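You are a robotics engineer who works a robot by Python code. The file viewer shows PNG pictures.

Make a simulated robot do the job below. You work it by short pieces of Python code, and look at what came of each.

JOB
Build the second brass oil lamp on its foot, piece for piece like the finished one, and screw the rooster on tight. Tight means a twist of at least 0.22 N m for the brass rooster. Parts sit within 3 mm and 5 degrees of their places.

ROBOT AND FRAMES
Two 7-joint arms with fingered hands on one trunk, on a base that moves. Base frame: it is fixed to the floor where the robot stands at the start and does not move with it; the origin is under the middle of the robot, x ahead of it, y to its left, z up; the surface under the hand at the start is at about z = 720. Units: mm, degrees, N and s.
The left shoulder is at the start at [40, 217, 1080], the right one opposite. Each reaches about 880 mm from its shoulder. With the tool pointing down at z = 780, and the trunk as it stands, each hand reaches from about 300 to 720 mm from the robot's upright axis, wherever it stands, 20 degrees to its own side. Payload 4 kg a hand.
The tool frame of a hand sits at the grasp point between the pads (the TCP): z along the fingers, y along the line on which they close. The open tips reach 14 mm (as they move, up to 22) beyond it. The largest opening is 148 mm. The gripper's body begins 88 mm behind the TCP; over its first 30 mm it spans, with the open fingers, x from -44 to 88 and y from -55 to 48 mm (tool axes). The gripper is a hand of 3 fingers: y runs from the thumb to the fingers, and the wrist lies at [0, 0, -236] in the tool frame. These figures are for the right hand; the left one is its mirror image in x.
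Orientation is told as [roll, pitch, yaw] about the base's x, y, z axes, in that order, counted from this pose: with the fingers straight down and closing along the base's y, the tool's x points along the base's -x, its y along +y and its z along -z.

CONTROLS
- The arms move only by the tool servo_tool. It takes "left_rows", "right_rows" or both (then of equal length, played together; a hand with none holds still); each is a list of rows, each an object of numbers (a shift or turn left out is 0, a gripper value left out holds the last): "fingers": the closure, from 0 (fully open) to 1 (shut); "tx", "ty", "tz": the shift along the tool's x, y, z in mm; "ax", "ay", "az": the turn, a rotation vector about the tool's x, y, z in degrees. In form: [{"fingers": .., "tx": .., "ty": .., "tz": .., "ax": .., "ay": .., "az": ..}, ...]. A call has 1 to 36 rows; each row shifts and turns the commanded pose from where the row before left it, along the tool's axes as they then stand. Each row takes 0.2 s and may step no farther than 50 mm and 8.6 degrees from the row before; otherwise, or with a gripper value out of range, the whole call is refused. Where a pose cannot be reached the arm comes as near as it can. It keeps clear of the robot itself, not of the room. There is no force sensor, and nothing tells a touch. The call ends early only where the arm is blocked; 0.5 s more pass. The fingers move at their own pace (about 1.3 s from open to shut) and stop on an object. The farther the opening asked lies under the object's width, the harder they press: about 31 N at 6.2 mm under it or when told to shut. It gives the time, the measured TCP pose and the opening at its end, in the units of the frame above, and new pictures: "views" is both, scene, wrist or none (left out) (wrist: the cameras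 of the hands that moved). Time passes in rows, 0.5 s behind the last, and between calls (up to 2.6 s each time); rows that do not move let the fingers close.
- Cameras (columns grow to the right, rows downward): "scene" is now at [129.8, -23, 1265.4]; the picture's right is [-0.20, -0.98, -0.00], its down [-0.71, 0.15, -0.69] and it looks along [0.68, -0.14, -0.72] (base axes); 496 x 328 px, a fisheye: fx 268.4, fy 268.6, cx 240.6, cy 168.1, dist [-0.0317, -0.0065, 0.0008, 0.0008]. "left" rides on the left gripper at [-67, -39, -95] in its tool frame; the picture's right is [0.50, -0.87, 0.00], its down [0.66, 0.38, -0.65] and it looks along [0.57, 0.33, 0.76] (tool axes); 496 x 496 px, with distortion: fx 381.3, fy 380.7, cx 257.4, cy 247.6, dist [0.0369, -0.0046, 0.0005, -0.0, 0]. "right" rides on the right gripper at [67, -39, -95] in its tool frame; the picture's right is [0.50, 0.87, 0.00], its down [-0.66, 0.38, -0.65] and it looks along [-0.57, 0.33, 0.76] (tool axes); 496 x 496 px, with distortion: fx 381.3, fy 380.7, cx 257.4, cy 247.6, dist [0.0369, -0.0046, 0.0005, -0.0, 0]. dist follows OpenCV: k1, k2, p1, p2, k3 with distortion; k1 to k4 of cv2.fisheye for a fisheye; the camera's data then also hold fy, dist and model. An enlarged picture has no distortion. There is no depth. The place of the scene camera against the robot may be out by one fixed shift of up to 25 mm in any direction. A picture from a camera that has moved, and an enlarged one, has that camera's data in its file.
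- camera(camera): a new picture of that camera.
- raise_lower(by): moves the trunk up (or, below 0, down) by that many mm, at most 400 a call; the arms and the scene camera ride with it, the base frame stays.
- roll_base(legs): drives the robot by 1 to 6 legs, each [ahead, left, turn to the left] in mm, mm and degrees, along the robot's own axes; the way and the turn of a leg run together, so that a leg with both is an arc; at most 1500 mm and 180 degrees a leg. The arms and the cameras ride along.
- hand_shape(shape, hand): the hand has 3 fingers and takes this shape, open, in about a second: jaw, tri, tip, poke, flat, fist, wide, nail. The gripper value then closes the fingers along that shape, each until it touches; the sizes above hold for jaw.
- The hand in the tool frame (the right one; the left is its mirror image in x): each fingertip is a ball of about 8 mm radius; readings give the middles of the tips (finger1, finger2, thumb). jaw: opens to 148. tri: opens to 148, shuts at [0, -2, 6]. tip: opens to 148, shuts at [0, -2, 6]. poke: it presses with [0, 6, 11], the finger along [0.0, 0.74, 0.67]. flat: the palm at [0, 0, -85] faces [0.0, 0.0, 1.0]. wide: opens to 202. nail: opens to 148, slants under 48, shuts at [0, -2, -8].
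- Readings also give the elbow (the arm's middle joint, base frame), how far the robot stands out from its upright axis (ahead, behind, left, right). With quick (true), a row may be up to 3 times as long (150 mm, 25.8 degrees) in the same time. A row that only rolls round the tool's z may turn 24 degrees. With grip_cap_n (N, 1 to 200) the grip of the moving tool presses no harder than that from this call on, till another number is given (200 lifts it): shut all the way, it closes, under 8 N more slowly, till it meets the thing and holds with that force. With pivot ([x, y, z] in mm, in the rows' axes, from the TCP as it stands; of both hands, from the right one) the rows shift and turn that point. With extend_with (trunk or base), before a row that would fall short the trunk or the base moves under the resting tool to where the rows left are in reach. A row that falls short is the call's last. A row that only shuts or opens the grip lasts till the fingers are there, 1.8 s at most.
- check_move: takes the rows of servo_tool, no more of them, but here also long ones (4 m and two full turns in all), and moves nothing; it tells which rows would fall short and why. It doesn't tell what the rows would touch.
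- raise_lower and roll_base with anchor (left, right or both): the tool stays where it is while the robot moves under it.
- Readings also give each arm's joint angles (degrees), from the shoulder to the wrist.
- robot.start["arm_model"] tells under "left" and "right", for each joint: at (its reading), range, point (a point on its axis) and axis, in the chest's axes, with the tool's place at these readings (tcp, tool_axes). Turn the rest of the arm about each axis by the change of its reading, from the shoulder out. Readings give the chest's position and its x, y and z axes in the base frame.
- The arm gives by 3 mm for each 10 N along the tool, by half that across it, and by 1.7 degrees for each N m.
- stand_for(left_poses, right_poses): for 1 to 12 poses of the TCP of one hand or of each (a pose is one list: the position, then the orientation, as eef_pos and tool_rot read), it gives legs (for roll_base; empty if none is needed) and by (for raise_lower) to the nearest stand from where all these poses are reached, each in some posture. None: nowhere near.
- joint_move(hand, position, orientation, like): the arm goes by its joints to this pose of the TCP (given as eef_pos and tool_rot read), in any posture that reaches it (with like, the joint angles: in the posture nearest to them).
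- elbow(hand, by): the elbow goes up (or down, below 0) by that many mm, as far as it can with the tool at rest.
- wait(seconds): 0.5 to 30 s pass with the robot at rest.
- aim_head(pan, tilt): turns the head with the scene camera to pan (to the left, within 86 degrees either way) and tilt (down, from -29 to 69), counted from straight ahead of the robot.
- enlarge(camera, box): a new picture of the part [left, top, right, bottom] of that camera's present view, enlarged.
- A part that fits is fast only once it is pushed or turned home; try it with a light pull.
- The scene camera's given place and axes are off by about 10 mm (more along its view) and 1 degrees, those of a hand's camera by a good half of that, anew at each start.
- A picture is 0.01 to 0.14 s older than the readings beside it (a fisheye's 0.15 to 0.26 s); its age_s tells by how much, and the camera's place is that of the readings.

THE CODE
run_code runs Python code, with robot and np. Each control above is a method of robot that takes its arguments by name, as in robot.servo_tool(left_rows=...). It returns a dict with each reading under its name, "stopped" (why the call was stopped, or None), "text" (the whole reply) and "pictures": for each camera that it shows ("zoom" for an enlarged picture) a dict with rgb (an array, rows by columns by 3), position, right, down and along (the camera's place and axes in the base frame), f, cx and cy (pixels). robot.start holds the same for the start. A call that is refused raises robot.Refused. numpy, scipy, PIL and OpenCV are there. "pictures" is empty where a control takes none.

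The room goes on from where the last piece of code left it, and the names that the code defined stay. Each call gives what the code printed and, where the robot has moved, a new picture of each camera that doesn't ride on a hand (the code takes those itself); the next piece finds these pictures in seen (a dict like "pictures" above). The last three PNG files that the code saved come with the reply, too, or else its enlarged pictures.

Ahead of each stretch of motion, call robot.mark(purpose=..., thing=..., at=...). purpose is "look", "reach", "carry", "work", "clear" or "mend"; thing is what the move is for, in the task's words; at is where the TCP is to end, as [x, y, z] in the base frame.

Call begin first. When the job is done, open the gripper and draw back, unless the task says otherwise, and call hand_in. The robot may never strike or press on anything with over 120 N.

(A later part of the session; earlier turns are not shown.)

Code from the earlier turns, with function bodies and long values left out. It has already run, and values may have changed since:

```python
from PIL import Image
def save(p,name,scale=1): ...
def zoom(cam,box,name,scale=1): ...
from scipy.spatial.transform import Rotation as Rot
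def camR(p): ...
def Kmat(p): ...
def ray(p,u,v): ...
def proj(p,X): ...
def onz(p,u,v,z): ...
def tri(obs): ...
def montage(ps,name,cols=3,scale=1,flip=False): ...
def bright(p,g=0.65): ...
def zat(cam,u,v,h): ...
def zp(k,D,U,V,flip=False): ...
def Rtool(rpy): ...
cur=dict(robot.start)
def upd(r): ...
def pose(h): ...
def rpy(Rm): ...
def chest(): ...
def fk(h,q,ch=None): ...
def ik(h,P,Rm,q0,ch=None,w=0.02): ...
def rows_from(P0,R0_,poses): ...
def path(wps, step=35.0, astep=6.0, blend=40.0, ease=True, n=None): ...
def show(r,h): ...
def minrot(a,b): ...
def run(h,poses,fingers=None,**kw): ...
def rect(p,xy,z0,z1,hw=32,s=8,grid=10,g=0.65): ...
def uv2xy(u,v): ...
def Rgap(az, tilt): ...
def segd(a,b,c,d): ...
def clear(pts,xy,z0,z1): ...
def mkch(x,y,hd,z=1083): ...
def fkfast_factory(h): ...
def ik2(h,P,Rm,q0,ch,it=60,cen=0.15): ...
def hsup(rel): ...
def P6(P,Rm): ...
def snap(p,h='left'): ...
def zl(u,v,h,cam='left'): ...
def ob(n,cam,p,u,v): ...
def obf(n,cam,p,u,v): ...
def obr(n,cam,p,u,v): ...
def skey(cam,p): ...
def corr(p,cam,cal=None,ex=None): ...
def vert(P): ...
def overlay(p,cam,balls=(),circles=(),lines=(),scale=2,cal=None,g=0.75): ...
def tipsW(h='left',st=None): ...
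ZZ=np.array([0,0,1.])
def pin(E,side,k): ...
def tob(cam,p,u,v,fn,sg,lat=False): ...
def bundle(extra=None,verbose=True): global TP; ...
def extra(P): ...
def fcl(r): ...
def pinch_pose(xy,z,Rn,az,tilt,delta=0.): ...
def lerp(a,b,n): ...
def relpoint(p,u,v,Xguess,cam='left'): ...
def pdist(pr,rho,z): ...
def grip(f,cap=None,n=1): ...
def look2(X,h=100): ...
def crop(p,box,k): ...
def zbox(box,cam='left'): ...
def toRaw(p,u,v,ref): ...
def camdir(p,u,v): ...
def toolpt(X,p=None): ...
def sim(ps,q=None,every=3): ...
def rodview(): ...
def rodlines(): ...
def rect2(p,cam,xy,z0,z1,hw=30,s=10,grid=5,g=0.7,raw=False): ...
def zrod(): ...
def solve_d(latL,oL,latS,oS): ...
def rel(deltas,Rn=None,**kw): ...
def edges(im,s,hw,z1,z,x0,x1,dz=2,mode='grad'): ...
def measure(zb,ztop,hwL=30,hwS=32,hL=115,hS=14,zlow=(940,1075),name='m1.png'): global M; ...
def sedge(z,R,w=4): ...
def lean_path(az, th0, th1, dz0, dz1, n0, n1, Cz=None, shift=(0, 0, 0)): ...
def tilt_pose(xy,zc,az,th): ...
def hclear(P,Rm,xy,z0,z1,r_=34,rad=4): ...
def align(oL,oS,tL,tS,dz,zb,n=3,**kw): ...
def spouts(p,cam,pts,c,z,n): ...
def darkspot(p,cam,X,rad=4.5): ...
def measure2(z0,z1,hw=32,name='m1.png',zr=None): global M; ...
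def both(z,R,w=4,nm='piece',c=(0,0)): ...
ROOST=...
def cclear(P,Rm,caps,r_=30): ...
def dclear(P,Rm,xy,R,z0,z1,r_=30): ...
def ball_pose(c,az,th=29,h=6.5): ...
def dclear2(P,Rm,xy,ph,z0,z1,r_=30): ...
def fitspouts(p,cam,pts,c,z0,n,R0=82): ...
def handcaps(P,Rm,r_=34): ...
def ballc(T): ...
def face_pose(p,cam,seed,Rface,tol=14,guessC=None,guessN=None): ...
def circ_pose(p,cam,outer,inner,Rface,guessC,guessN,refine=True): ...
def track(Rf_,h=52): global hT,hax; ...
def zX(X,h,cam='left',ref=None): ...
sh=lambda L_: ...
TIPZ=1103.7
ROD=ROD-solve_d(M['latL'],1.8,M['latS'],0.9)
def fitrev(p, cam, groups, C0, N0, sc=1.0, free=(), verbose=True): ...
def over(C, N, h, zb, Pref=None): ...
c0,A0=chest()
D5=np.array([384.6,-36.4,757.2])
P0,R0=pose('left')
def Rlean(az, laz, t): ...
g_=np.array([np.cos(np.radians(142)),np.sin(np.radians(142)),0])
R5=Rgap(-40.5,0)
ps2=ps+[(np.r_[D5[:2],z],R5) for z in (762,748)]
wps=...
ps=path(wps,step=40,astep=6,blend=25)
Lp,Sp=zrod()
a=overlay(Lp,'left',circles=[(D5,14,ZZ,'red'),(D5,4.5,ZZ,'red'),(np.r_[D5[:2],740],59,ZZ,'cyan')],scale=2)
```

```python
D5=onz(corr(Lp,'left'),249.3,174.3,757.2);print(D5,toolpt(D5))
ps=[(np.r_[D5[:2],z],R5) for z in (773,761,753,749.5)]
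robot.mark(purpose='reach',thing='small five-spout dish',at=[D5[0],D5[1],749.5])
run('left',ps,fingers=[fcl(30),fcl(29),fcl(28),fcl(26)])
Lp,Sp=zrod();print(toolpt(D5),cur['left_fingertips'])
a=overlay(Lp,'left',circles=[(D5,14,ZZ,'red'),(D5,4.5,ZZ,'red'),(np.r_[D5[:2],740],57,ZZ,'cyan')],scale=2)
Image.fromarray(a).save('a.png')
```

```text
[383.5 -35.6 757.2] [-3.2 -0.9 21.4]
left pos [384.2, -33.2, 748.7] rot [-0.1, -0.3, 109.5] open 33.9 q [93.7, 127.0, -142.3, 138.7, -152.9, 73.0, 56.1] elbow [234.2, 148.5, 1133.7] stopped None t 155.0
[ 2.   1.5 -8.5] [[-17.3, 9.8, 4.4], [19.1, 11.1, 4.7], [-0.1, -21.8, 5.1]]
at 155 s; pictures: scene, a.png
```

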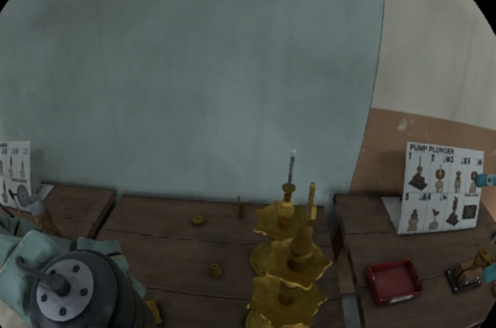

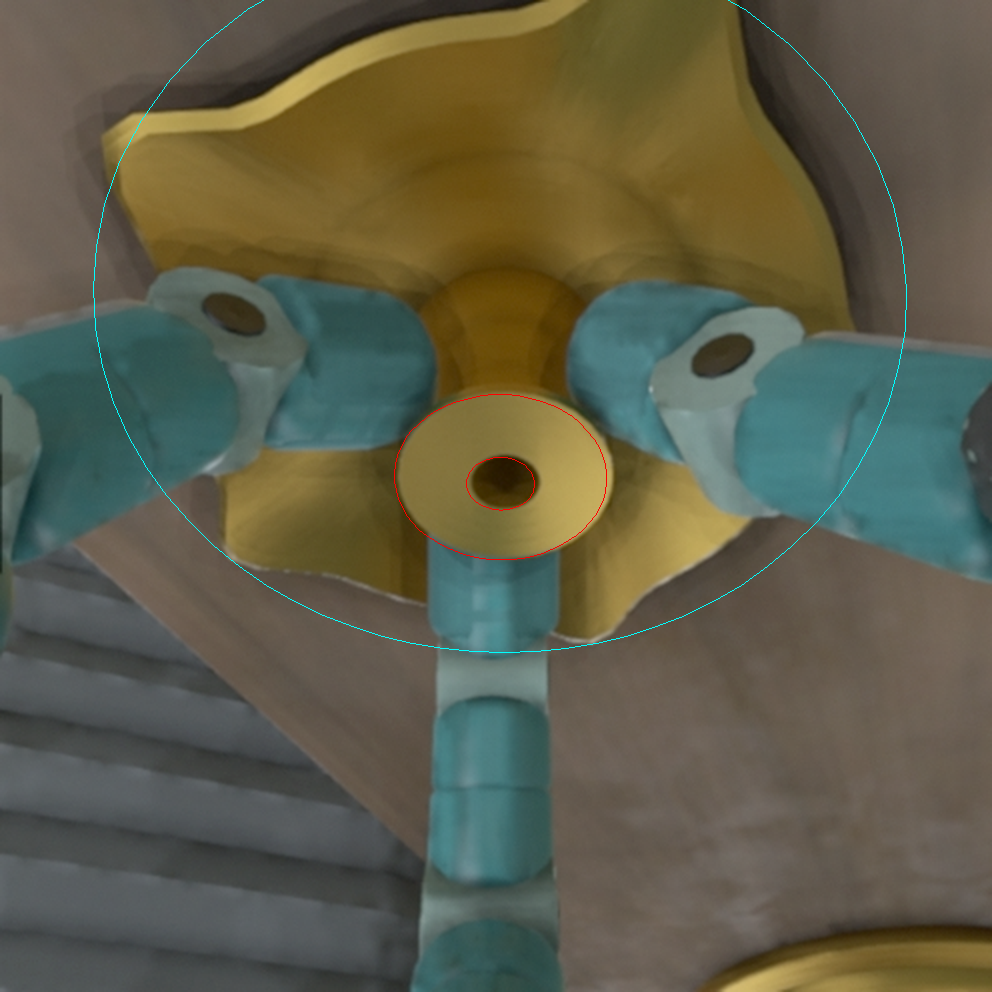

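```python
rel([[-0.5,-1.8,0]]*9,fingers=1.0,grip_cap_n=22)
T=np.array(cur['left_fingertips']);print(T.tolist(),np.linalg.norm(T[:,:2],axis=1))
robot.mark(purpose='carry',thing='small five-spout dish',at=[ROD[0],ROD[1],1032])
rel([[0,0,2],[0.5,0.3,6],[2,1,12],[4,2,18],[6,3,23]])
T=np.array(cur['left_fingertips']);print(T.tolist(),np.linalg.norm(T[:,:2],axis=1))
Lp,Sp=zrod()
z1=snap(zl(251,225,75,'left'))
montage([np.array(Image.fromarray(bright(Lp,0.75)).resize((992,992),Image.LANCZOS)),np.array(Image.fromarray(bright(z1,0.75)).resize((992,992),Image.LANCZOS))],'a.png',2)
```

```text
left pos [383.4, -34.8, 749.9] rot [0.0, -0.3, 109.5] open 18.8 q [93.8, 126.9, -142.5, 138.9, -153.2, 73.1, 56.3] elbow [237.0, 148.8, 1134.5] stopped None t 156.9
[[-13.1, 7.0, 5.3], [12.6, 7.8, 5.5], [-0.5, -18.4, 4.3]] [14.9 14.8 18.4]
left pos [389.9, -32.8, 771.2] rot [0.0, -0.3, 109.5] open 18.4 q [90.3, 127.8, -135.0, 141.0, -149.1, 75.4, 53.7] elbow [229.9, 151.1, 1145.2] stopped None t 159.0
[[-12.1, 7.4, 4.6], [12.6, 7.8, 5.5], [-0.5, -18.4, 4.3]] [14.2 14.8 18.4]
at 159 s; pictures: scene, a.png
```

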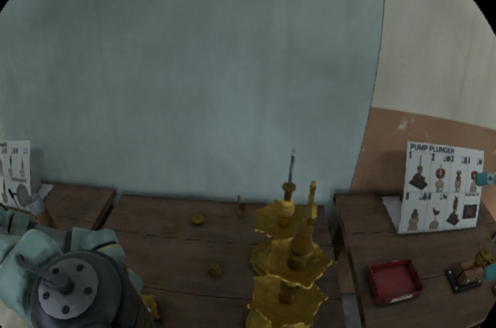

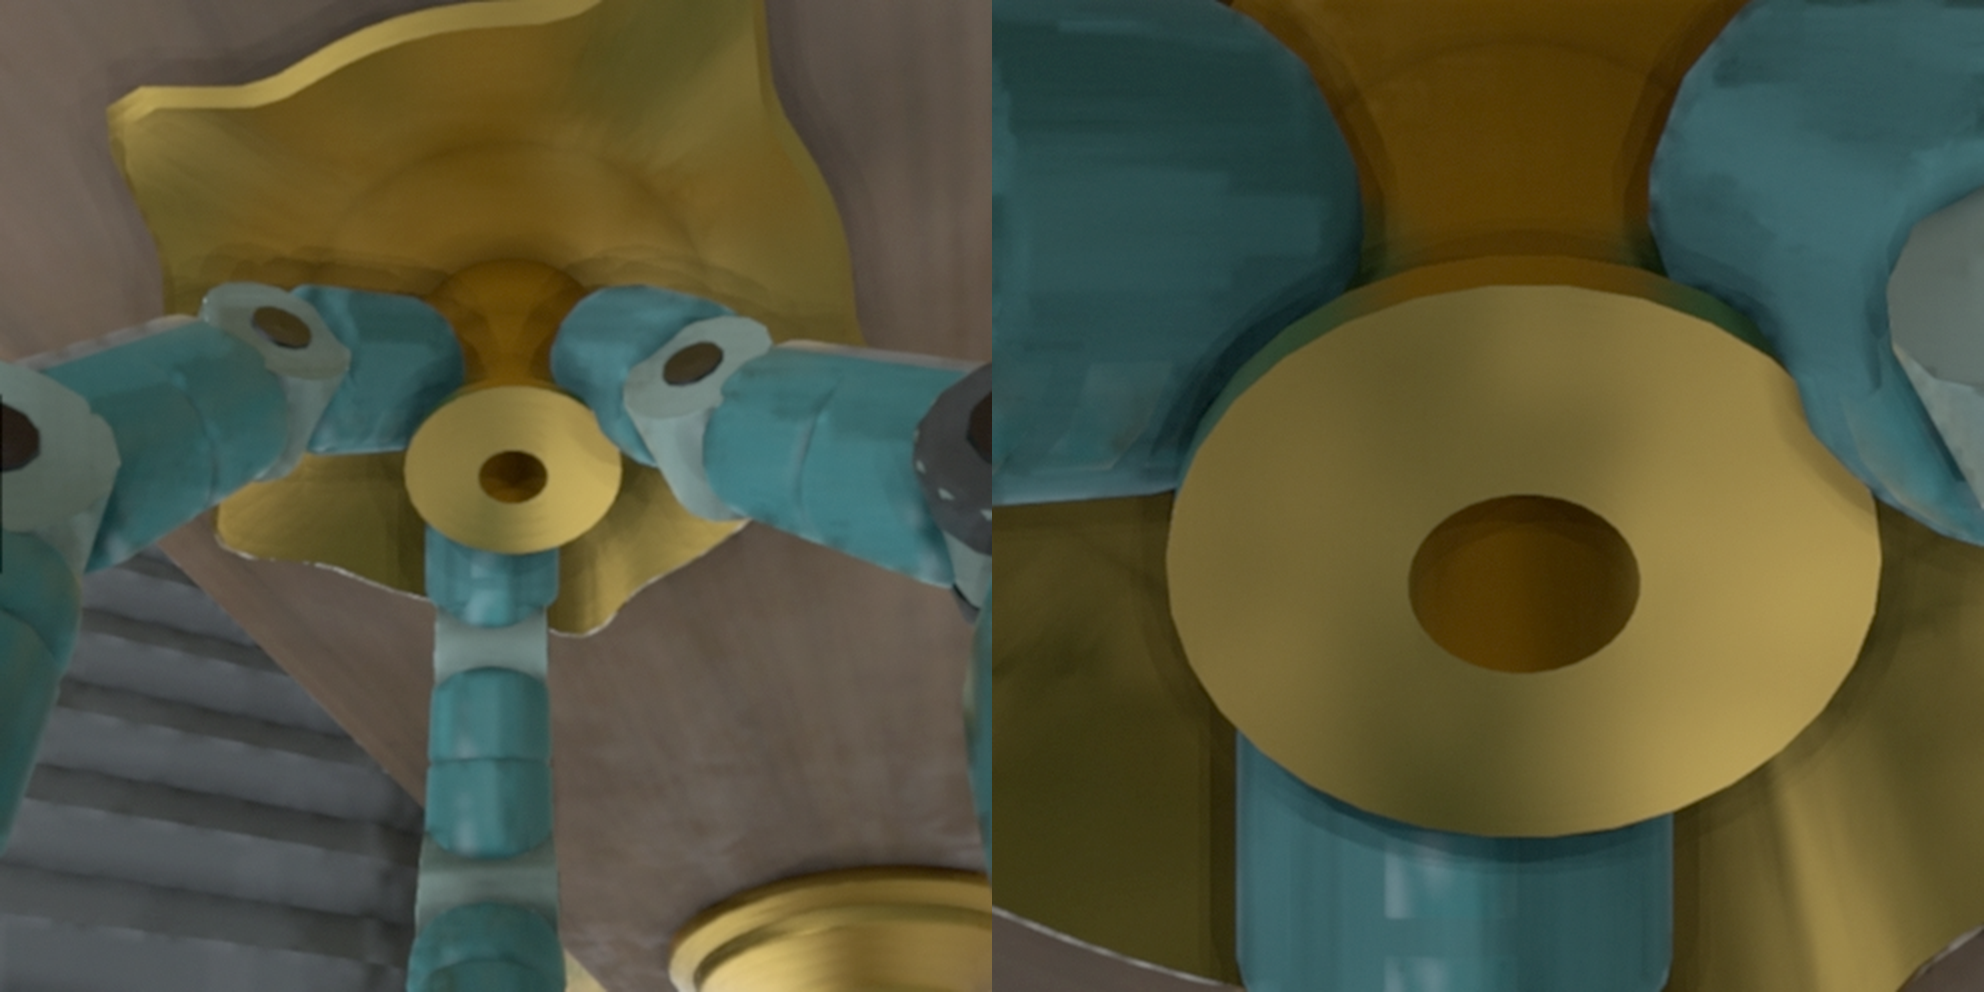

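```python
o=[((u-992)/2,v/2) for u,v in [(1167,560),(1215,420),(1345,318),(1525,286),(1700,320),(1835,425),(1881,570),(1830,705),(1690,803),(1525,836),(1350,803),(1215,703)]]
i=[((u-992)/2,v/2) for u,v in [(1408,583),(1440,522),(1525,494),(1608,522),(1641,583),(1608,647),(1525,673),(1440,647)]]
P0,R0=pose('left')
Cs,Ns,Rf,e=circ_pose(z1,'left',o,i,14.1,P0+[0,0,8],ZZ)
print(Cs,np.degrees(Ns[:2]),Rf,e,toolpt(Cs))
# spout tips against the picture taken on the table
Pe,Re=over(Cs,Ns,37,TIPZ+12);print(Pe,rpy(Re))
wps=[(P0,R0),(P0+[35,-5,18],R0),(np.array([500,-70,850.]),R0),(np.array([585,-140,960.]),R0),(np.array([640,-215,1140.]),Re),(Pe+[-18,26,16],Re),(Pe+[0,0,12],Re),(Pe,Re)]
ps=path(wps,step=38,astep=6,blend=25);print(len(ps));sim(ps,every=1)
print([(round(np.linalg.norm(P[:2]-ROD)),round(P[2]-30)) for P,Rm in ps])
print(robot.check_move(left_rows=rows_from(P0,R0,ps))['text'][:600])
```

```text
[391.3 -32.  780.9] [ 0.8 -1.2] 13.79658973224974 0.0049136364823958445 [-0.4 -1.6 -9.7]
[ 699.2 -324.1 1143. ] [ -0.4   1.1 109.5]
19
0 [401. -34. 777.] [  89.  125. -132.  141. -147.   76.   55.] e0 elb [ 247.  153. 1149.] rod 414 fin 294
1 [424. -39. 790.] [  88.  122. -127.  140. -143.   78.   55.] e0 elb [ 268.  153. 1155.] rod 396 fin 294
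2 [452. -49. 811.] [  87.  118. -119.  139. -138.   81.   54.] e0 elb [ 295.  150. 1161.] rod 368 fin 294
3 [480. -61. 833.] [  86.  115. -112.  138. -133.   86.   53.] e0 elb [ 320.  145. 1165.] rod 341 fin 294
4 [505. -75. 857.] [  85.  111. -105.  136. -130.   91.   52.] e0 elb [ 344.  139. 1168.] rod 315 fin 294
5 [526. -91. 883.] [  85.  107.  -98.  135. -127.   97.   51.] e0 elb [ 367.  132. 1170.] rod 290 fin 282
6 [ 546. -108.  910.] [  85.  103.  -91.  133. -125.  103.   50.] e0 elb [ 391.  122. 1171.] rod 267 fin 269
7 [ 566. -125.  936.] [  86.   99.  -85.  130. -125.  110.   48.] e0 elb [ 416.  109. 1171.] rod 248 fin 258
8 [ 585. -141.  964.] [  87.   95.  -80.  126. -125.  117.   45.] e0 elb [ 440.   95. 1172.] rod 235 fin 249
9 [ 596. -155.  996.] [  89.   91.  -75.  124. -127.  126.   41.] e0 elb [ 459.   82. 1174.] rod 236 fin 242
10 [ 606. -169. 1029.] [  92.   87.  -72.  120. -131.  136.   36.] e0 elb [ 479.   65. 1178.] rod 243 fin 234
11 [ 616. -183. 1062.] [  97.   82.  -72.  116. -136.  146.   30.] e0 elb [ 499.   47. 1186.] rod 256 fin 228
12 [ 626. -197. 1096.] [ 106.   78.  -76.  112. -141.  155.   24.] e0 elb [ 515.   28. 1202.] rod 272 fin 223
13 [ 637. -211. 1127.] [ 115.   74.  -82.  106. -143.  159.   20.] e0 elb [ 526.   10. 1226.] rod 291 fin 218
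14 [ 651. -237. 1145.] [ 118.   68.  -86.  101. -141.  157.   22.] e0 elb [ 539.  -14. 1245.] rod 293 fin 211
15 [ 667. -269. 1152.] [ 118.   63.  -87.   96. -138.  153.   25.] e0 elb [ 553.  -44. 1259.] rod 283 fin 205
16 [ 684. -302. 1157.] [ 117.   57.  -88.   90. -136.  149.   27.] e0 elb [ 565.  -75. 1270.] rod 273 fin 208
17 [ 697. -321. 1153.] [ 116.   54.  -90.   86. -134.  146.   29.] e0 elb [ 571.  -94. 1273.] rod 263 fin 214
18 [ 699. -324. 1143.] [ 116.   54.  -90.   86. -132.  143.   31.] e0 elb [ 572.  -95. 1270.] rod 255 fin 215
[(416, 747), (397, 760), (370, 781), (343, 803), (316, 827), (290, 853), (265, 880), (239, 906), (216, 934), (198, 966), (181, 999), (164, 1032), (147, 1066), (129, 1097), (100, 1115), (63, 1122), (27, 1127), (4, 1123), (2, 1113)]
every row is in reach
left fingertips at the last pose, as now bent (base frame): [[688.0, -315.0, 1140.0], [696.0, -339.0, 1139.0], [716.0, -318.0, 1140.0]]
at 159 s; pictures: scene
```

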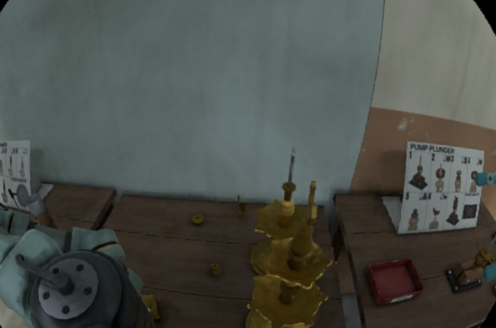

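```python
wps=[(P0,R0),(P0+[35,-5,18],R0),(np.array([520,-70,840.]),R0),(np.array([660,-135,920.]),R0),(np.array([690,-170,1020.]),Re),(np.array([697,-225,1150.]),Re),(Pe+[0,22,15],Re),(Pe+[0,0,11],Re),(Pe,Re)]
ps=path(wps,step=38,astep=6,blend=28);print(len(ps));sim(ps,every=1)
print([(round(np.linalg.norm(P[:2]-ROD)),round(P[2]-30)) for P,Rm in ps])
print(robot.check_move(left_rows=rows_from(P0,R0,ps))['text'][:600])
```

```text
21
0 [401. -34. 777.] [  89.  125. -132.  141. -147.   76.   55.] e0 elb [ 247.  153. 1149.] rod 415 fin 294
1 [423. -39. 788.] [  88.  122. -127.  140. -143.   78.   55.] e0 elb [ 268.  153. 1154.] rod 396 fin 294
2 [454. -48. 805.] [  87.  118. -121.  138. -138.   80.   54.] e0 elb [ 297.  149. 1158.] rod 369 fin 294
3 [484. -58. 821.] [  87.  114. -115.  136. -134.   83.   54.] e0 elb [ 324.  144. 1161.] rod 341 fin 294
4 [515. -69. 837.] [  86.  110. -109.  133. -130.   87.   52.] e0 elb [ 350.  137. 1163.] rod 314 fin 294
5 [544. -81. 854.] [  86.  106. -104.  129. -128.   90.   50.] e0 elb [ 376.  128. 1164.] rod 287 fin 294
6 [573. -95. 870.] [  86.  101. -100.  125. -126.   94.   49.] e0 elb [ 402.  117. 1165.] rod 260 fin 289
7 [ 602. -108.  887.] [  86.   97.  -96.  121. -125.   99.   46.] e0 elb [ 426.  103. 1165.] rod 236 fin 286
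8 [ 631. -122.  903.] [  87.   93.  -93.  115. -125.  103.   43.] e0 elb [ 450.   88. 1165.] rod 215 fin 287
9 [ 656. -135.  923.] [  88.   89.  -90.  110. -125.  108.   39.] e0 elb [ 471.   73. 1166.] rod 200 fin 289
10 [ 670. -146.  953.] [  91.   86.  -87.  108. -127.  115.   36.] e0 elb [ 484.   62. 1169.] rod 199 fin 289
11 [ 680. -158.  986.] [  95.   83.  -85.  105. -129.  122.   32.] e0 elb [ 496.   51. 1175.] rod 206 fin 287
12 [ 688. -170. 1018.] [  99.   81.  -85.  102. -132.  129.   28.] e0 elb [ 508.   38. 1184.] rod 218 fin 284
13 [ 692. -183. 1051.] [ 105.   77.  -85.  100. -135.  136.   25.] e0 elb [ 519.   24. 1197.] rod 233 fin 277
14 [ 693. -197. 1085.] [ 111.   74.  -88.   97. -137.  142.   22.] e0 elb [ 529.    9. 1215.] rod 252 fin 269
15 [ 695. -211. 1118.] [ 118.   70.  -92.   94. -138.  147.   19.] e0 elb [ 536.   -7. 1237.] rod 275 fin 262
16 [ 697. -230. 1144.] [ 122.   66.  -95.   90. -137.  149.   18.] e0 elb [ 542.  -25. 1260.] rod 289 fin 252
17 [ 698. -262. 1154.] [ 122.   61.  -95.   88. -134.  147.   22.] e0 elb [ 552.  -49. 1272.] rod 285 fin 236
18 [ 699. -297. 1156.] [ 120.   57.  -94.   86. -132.  144.   27.] e0 elb [ 562.  -76. 1279.] rod 275 fin 223
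19 [ 699. -320. 1152.] [ 119.   54.  -94.   86. -130.  142.   31.] e0 elb [ 568.  -92. 1281.] rod 266 fin 217
20 [ 699. -324. 1143.] [ 118.   54.  -94.   86. -128.  139.   33.] e0 elb [ 569.  -93. 1278.] rod 258 fin 215
[(416, 747), (397, 758), (370, 775), (342, 791), (315, 807), (288, 824), (262, 840), (236, 857), (213, 873), (194, 893), (179, 923), (166, 956), (154, 988), (140, 1021), (126, 1055), (112, 1088), (93, 1114), (61, 1124), (26, 1126), (3, 1122), (2, 1113)]
every row is in reach
left fingertips at the last pose, as now bent (base frame): [[688.0, -314.0, 1140.0], [696.0, -338.0, 1139.0], [716.0, -317.0, 1140.0]]
at 159 s; pictures: scene
```

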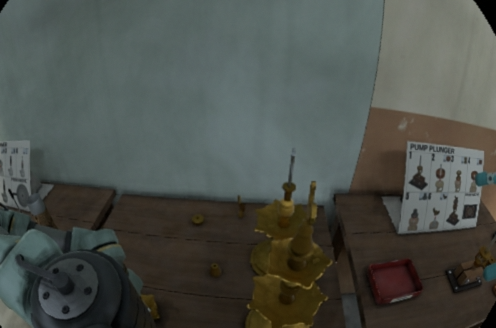

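```python
run('left',ps)
T=np.array(cur['left_fingertips']);print(T.tolist(),np.linalg.norm(T[:,:2],axis=1))
measure2(1080,1170,hw=64,name='m2.png',zr=[1086])
measure2(1085,1160,hw=30,zr=[1092])
```

```text
left pos [699.4, -323.4, 1142.9] rot [-0.5, 0.9, 109.5] open 19.1 q [117.2, 55.3, -92.6, 88.4, -128.9, 139.8, 33.9] elbow [568.6, -90.0, 1274.2] stopped None t 164.0
[[-12.1, 7.4, 4.6], [12.5, 7.6, 5.5], [-0.5, -18.4, 4.3]] [14.2 14.6 18.4]
rod z1086 R -4.25 3.55 mid -0.35 | S -3.85 3.75 mid -0.05
rod z1092 R -4.05 3.25 mid -0.40 | S -3.95 3.75 mid -0.10
at 164 s; pictures: scene, m2.png, m1.png
```

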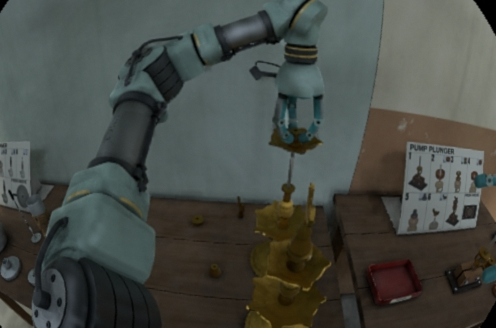

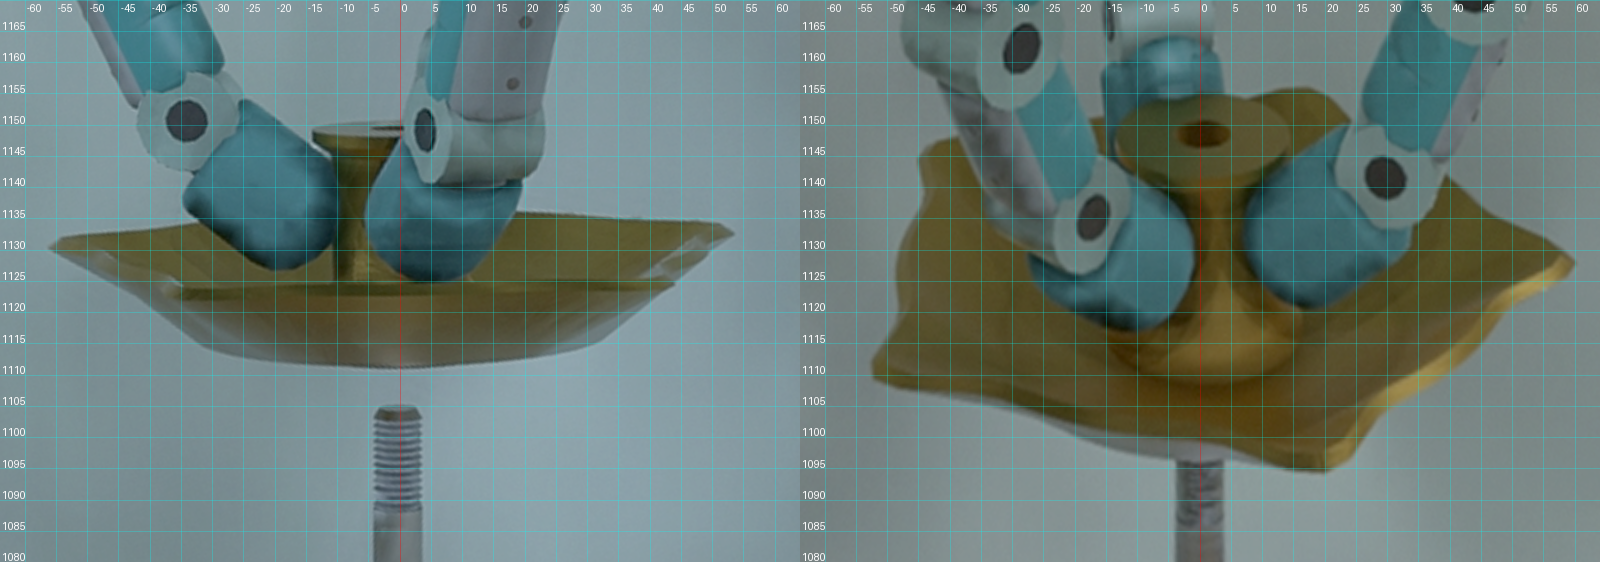

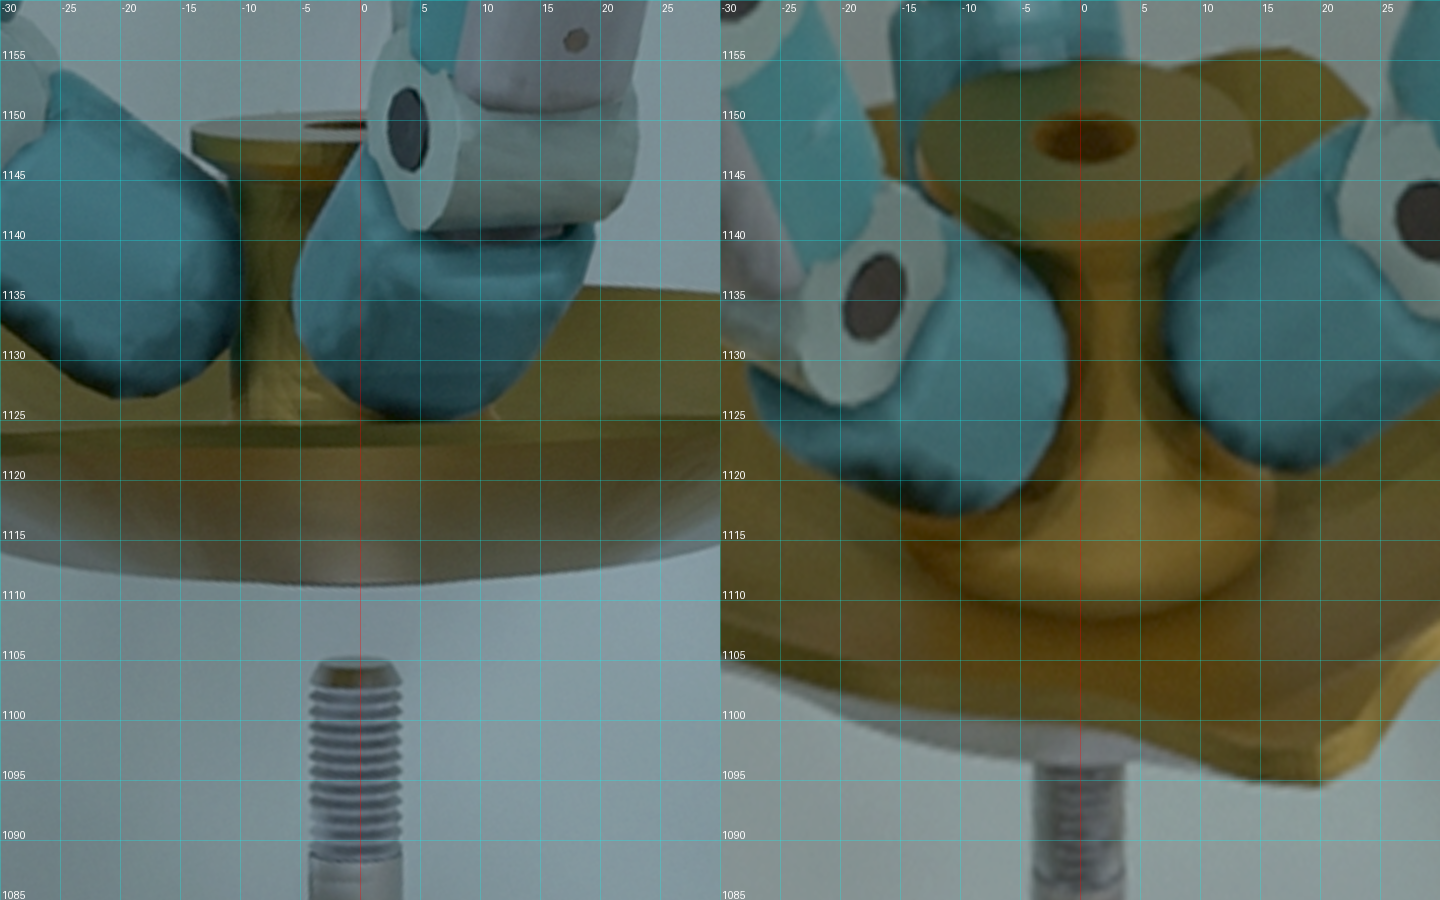

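```python
d=solve_d(M['latL'],1.0,M['latS'],1.0);print(d)
rel([np.r_[d,-z] for z in (1.5,4,7,11,16,23,30)])
T=np.array(cur['left_fingertips']);print(T.tolist(),np.linalg.norm(T[:,:2],axis=1))
measure2(1055,1130,hw=30,zr=[1060])
```

```text
[-0.5  1. ]
left pos [698.2, -323.2, 1115.1] rot [-0.5, 0.9, 109.5] open 19.4 q [112.7, 57.0, -90.5, 91.5, -128.5, 136.3, 37.6] elbow [571.6, -82.4, 1256.5] stopped None t 165.8
[[-12.1, 7.4, 4.6], [12.5, 7.6, 5.5], [-0.5, -18.4, 4.3]] [14.2 14.6 18.4]
rod z1060 R -4.25 3.65 mid -0.30 | S -4.25 3.65 mid -0.30
at 166 s; pictures: scene, m1.png
```

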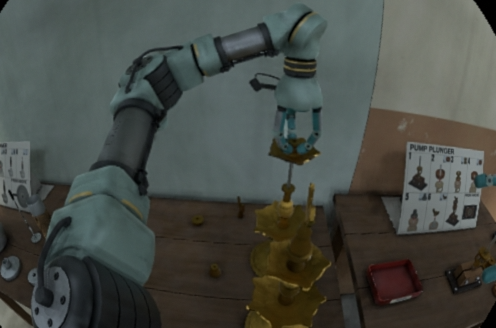

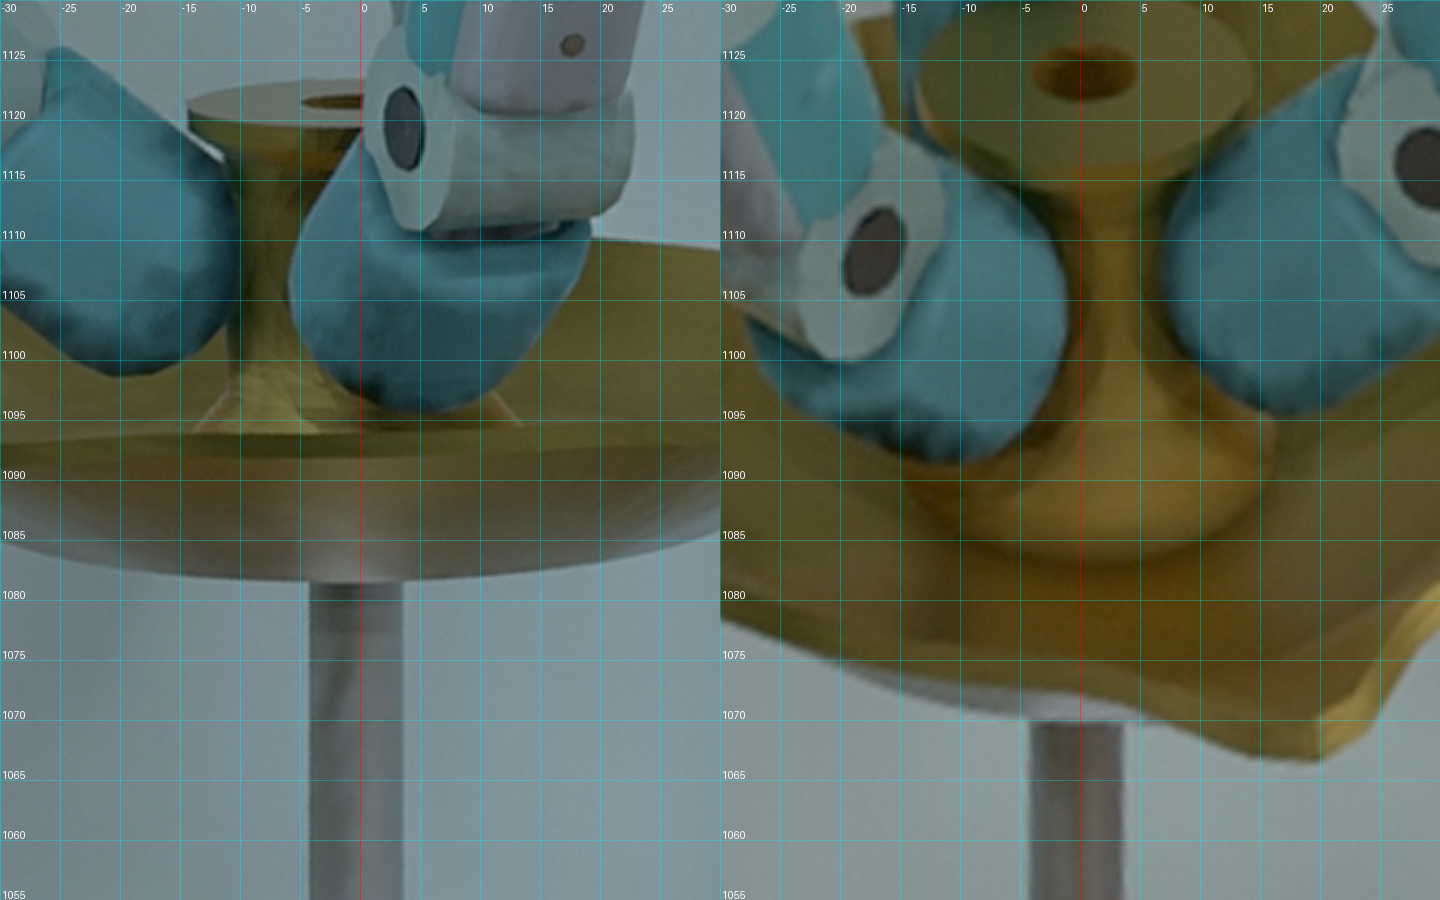

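```python
P0,R0=pose('left');D=79.0;d=solve_d(M['latL'],0.3,M['latS'],0.6)
fr=(0.1,0.27,0.47,0.66,0.81,0.91,0.97,1.0)
run('left',[(P0+np.r_[d,-D*f],Rot.from_euler('z',2*f,degrees=True).as_matrix()@R0) for f in fr])
T=np.array(cur['left_fingertips']);print(T.tolist(),np.linalg.norm(T[:,:2],axis=1))
measure2(960,1060,hw=40,zr=[1055])
```

```text
left pos [699.3, -322.6, 1036.0] rot [-0.3, 1.3, 111.5] open 19.0 q [100.2, 60.5, -85.9, 97.7, -128.0, 125.6, 48.2] elbow [574.4, -73.0, 1209.8] stopped None t 167.9
[[-12.1, 7.4, 4.6], [12.5, 7.6, 5.5], [-0.3, -17.3, 4.9]] [14.2 14.6 17.3]
rod z1055 R -4.25 3.75 mid -0.25 | S -4.35 3.65 mid -0.35
at 168 s; pictures: scene, m1.png
```

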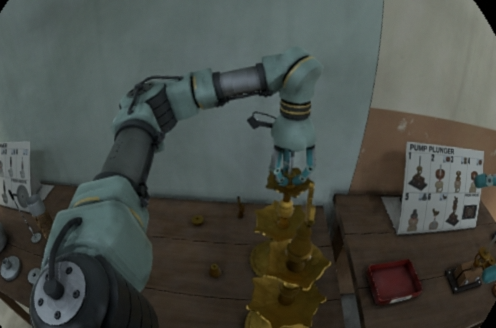

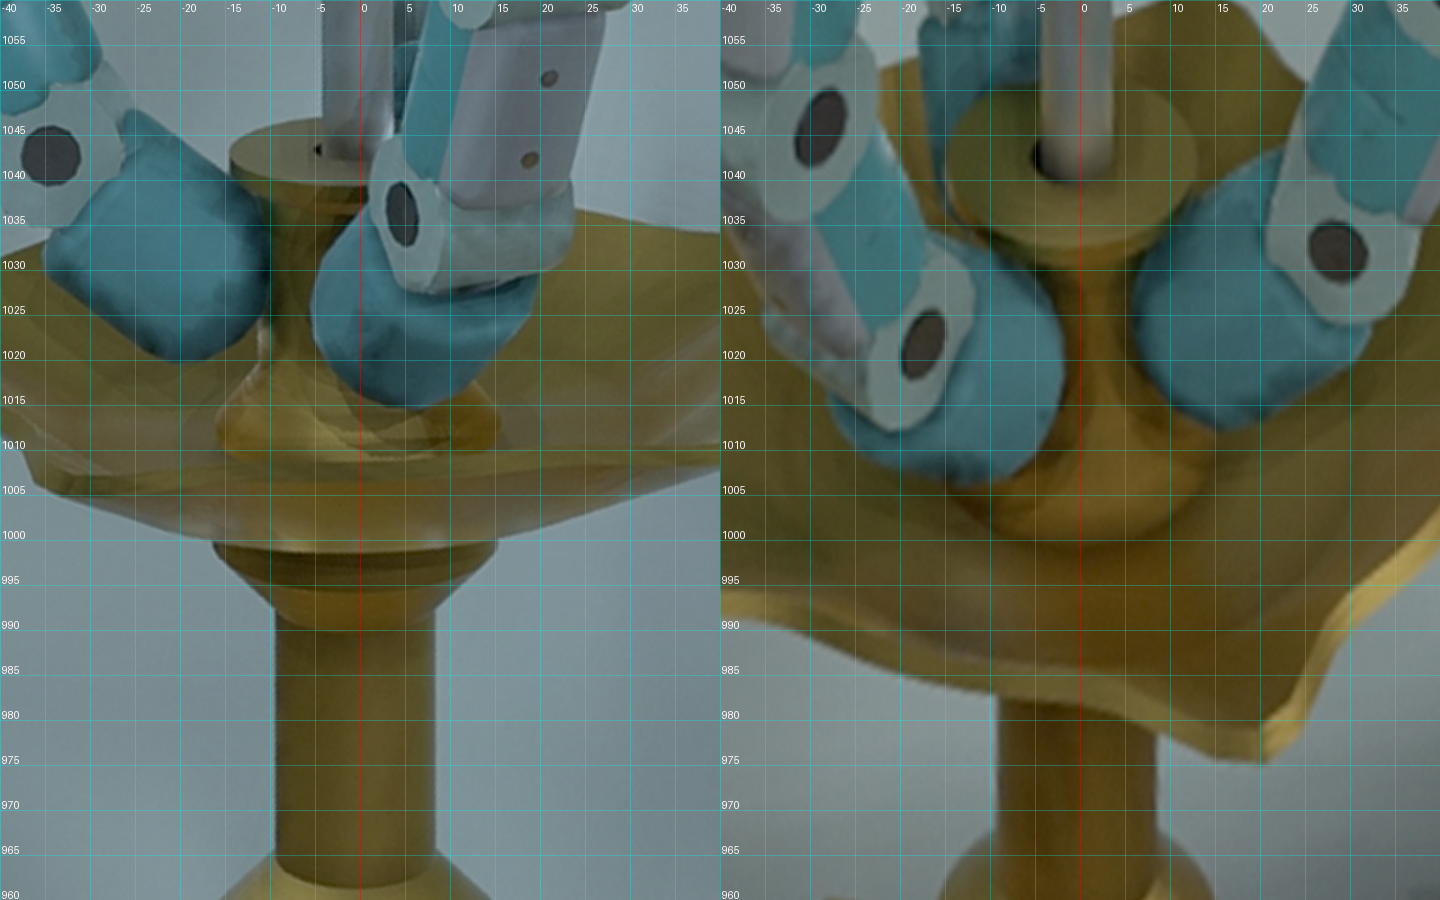

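```python
P0,R0=pose('left')
DS=np.array([777.2,-27.9,737.9]);RG=Rgap(-38,0)
ROOST
wps=[(P0,R0),(P0+[0,0,27],R0),(P0+g_*45+[0,0,36],R0),(np.array([650,-225,1062.]),RG),(np.array([690,-140,960.]),RG),(np.array([765,-42,820.]),RG),(np.r_[DS[:2],790],RG),(np.r_[DS[:2],770],RG)]
ps=path(wps,step=38,astep=6,blend=16);print(len(ps));sim(ps,every=2)
def discclear(P,Rm,xy,R_,z0,z1,r_=34):
    an=np.linspace(0,2*np.pi,60);pts=np.concatenate([np.c_[xy[0]+a*np.cos(an),xy[1]+a*np.sin(an),np.full(60,z)] for a,z in ((R_,z1),(R_*0.6,z0))]);m=1e9
    for a,b,ra in handcaps(P,Rm,r_):
        t=np.clip((pts-a)@(b-a)/((b-a)@(b-a)),0,1);m=min(m,np.linalg.norm(pts-a-t[:,None]*(b-a),axis=1).min()-ra)
    return round(m)
print([round(hclear(P,Rm,ROD,1000,TIPZ,r_=32)) for P,Rm in ps]);print([round(hclear(P,Rm,ROD,1000,1028,r_=32,rad=14)) for P,Rm in ps]);print([discclear(P,Rm,ROD,59,1005,1025) for P,Rm in ps]);print([dclear2(P,Rm,ROD,32,876,898,34)[0] for P,Rm in ps]);print([round(cclear(P,Rm,ROOST,36)) for P,Rm in ps])
print(robot.check_move(left_rows=rows_from(P0,R0,ps))['text'][:600])
print([P.round(0).tolist() for P,_ in ps[:5]])
```

```text
16
0 [ 699. -323. 1049.] [ 103.   59.  -88.   96. -127.  127.   47.] e0 elb [ 578.  -74. 1219.] rod 177 fin 215
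2 [ 665. -290. 1071.] [ 109.   65.  -90.  104. -125.  130.   48.] e0 elb [ 559.  -38. 1229.] rod 209 fin 193
4 [ 653. -222. 1056.] [ 113.   75.  -94.  109. -127.  132.   41.] e0 elb [ 526.   15. 1215.] rod 219 fin 222
6 [ 673. -176. 1003.] [ 107.   81.  -97.  107. -127.  123.   38.] e0 elb [ 504.   42. 1191.] rod 202 fin 269
8 [ 697. -131.  948.] [ 101.   85.  -99.  101. -125.  111.   34.] e0 elb [ 490.   57. 1177.] rod 208 fin 288
10 [727. -92. 892.] [  93.   85. -101.   90. -120.   98.   30.] e0 elb [ 492.   55. 1168.] rod 233 fin 288
12 [757. -53. 836.] [  85.   81. -103.   76. -111.   85.   24.] e0 elb [ 507.   40. 1155.] rod 276 fin 285
14 [777. -28. 783.] [  76.   76. -103.   61. -101.   76.   17.] e0 elb [ 526.   16. 1134.] rod 303 fin 278
15 [777. -28. 770.] [  73.   75. -103.   60.  -99.   74.   17.] e0 elb [ 529.   11. 1127.] rod 303 fin 277
[17, 13, 26, 38, 55, 65, 80, 99, 119, 142, 169, 196, 225, 250, 259, 259]
[11, 18, 32, 46, 62, 65, 72, 89, 109, 132, 159, 186, 215, 240, 249, 249]
[20, 26, 33, 27, 27, 23, 29, 44, 69, 95, 122, 153, 175, 195, 204, 205]
[140, 153, 157, 154, 144, 120, 100, 85, 77, 75, 85, 100, 123, 150, 165, 169]
[290, 303, 308, 299, 286, 256, 227, 200, 176, 151, 130, 117, 104, 94, 91, 88]
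every row is in reach
left fingertips at the last pose, as now bent (base frame): [[766.0, -17.0, 766.0], [774.0, -40.0, 766.0], [793.0, -20.0, 766.0]]
[[699.0, -323.0, 1049.0], [690.0, -315.0, 1065.0], [665.0, -290.0, 1071.0], [656.0, -255.0, 1066.0], [653.0, -222.0, 1056.0]]
at 168 s; pictures: scene
```

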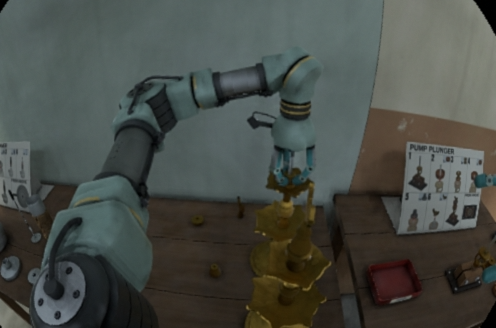

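```python
robot.mark(purpose='clear',thing='small five-spout dish',at=[665,-290,1071])
grip(fcl(32),200)
P0,R0=pose('left')
wps[0]=(P0,R0);wps[1]=(P0+[0,0,28],R0);wps[2]=(P0+g_*45+[0,0,36],R0)
ps=path(wps,step=38,astep=6,blend=16)
robot.mark(purpose='reach',thing='flat brass disc',at=[DS[0],DS[1],736])
run('left',ps,fingers=[fcl(32)]*5+[fcl(40)]*(len(ps)-5))
Lp,Sp=zrod()
z1=zX(DS+[0,0,-6],70,'left',Lp)
a=overlay(Lp,'left',circles=[(DS,17.5,ZZ,'red'),(DS,4.5,ZZ,'red'),(np.r_[DS[:2],724],21.4,ZZ,'cyan')],scale=2)
montage([a,np.array(Image.fromarray(bright(z1,0.75)).resize((992,992),Image.LANCZOS))],'a.png',2)
measure2(990,1110,hw=64,name='m2.png',zr=[1060])
```

```text
left pos [698.8, -321.6, 1036.7] rot [-0.4, 1.3, 111.6] open 47.9 q [100.2, 60.5, -85.9, 97.8, -128.0, 125.6, 48.2] elbow [575.5, -68.2, 1208.7] stopped None t 169.1
[[-26.8, 16.3, 5.5], [26.6, 16.3, 5.7], [-0.3, -32.0, 5.8]] [31.4 31.2 32. ]
left pos [776.2, -24.8, 768.4] rot [-0.1, -0.1, 112.2] open 63.8 q [71.1, 74.9, -100.5, 59.7, -99.9, 73.8, 17.2] elbow [527.8, 12.8, 1126.0] stopped None t 172.9
rod z1060 R -4.25 3.55 mid -0.35 | S -4.25 3.45 mid -0.40
at 173 s; pictures: scene, a.png, m2.png
```

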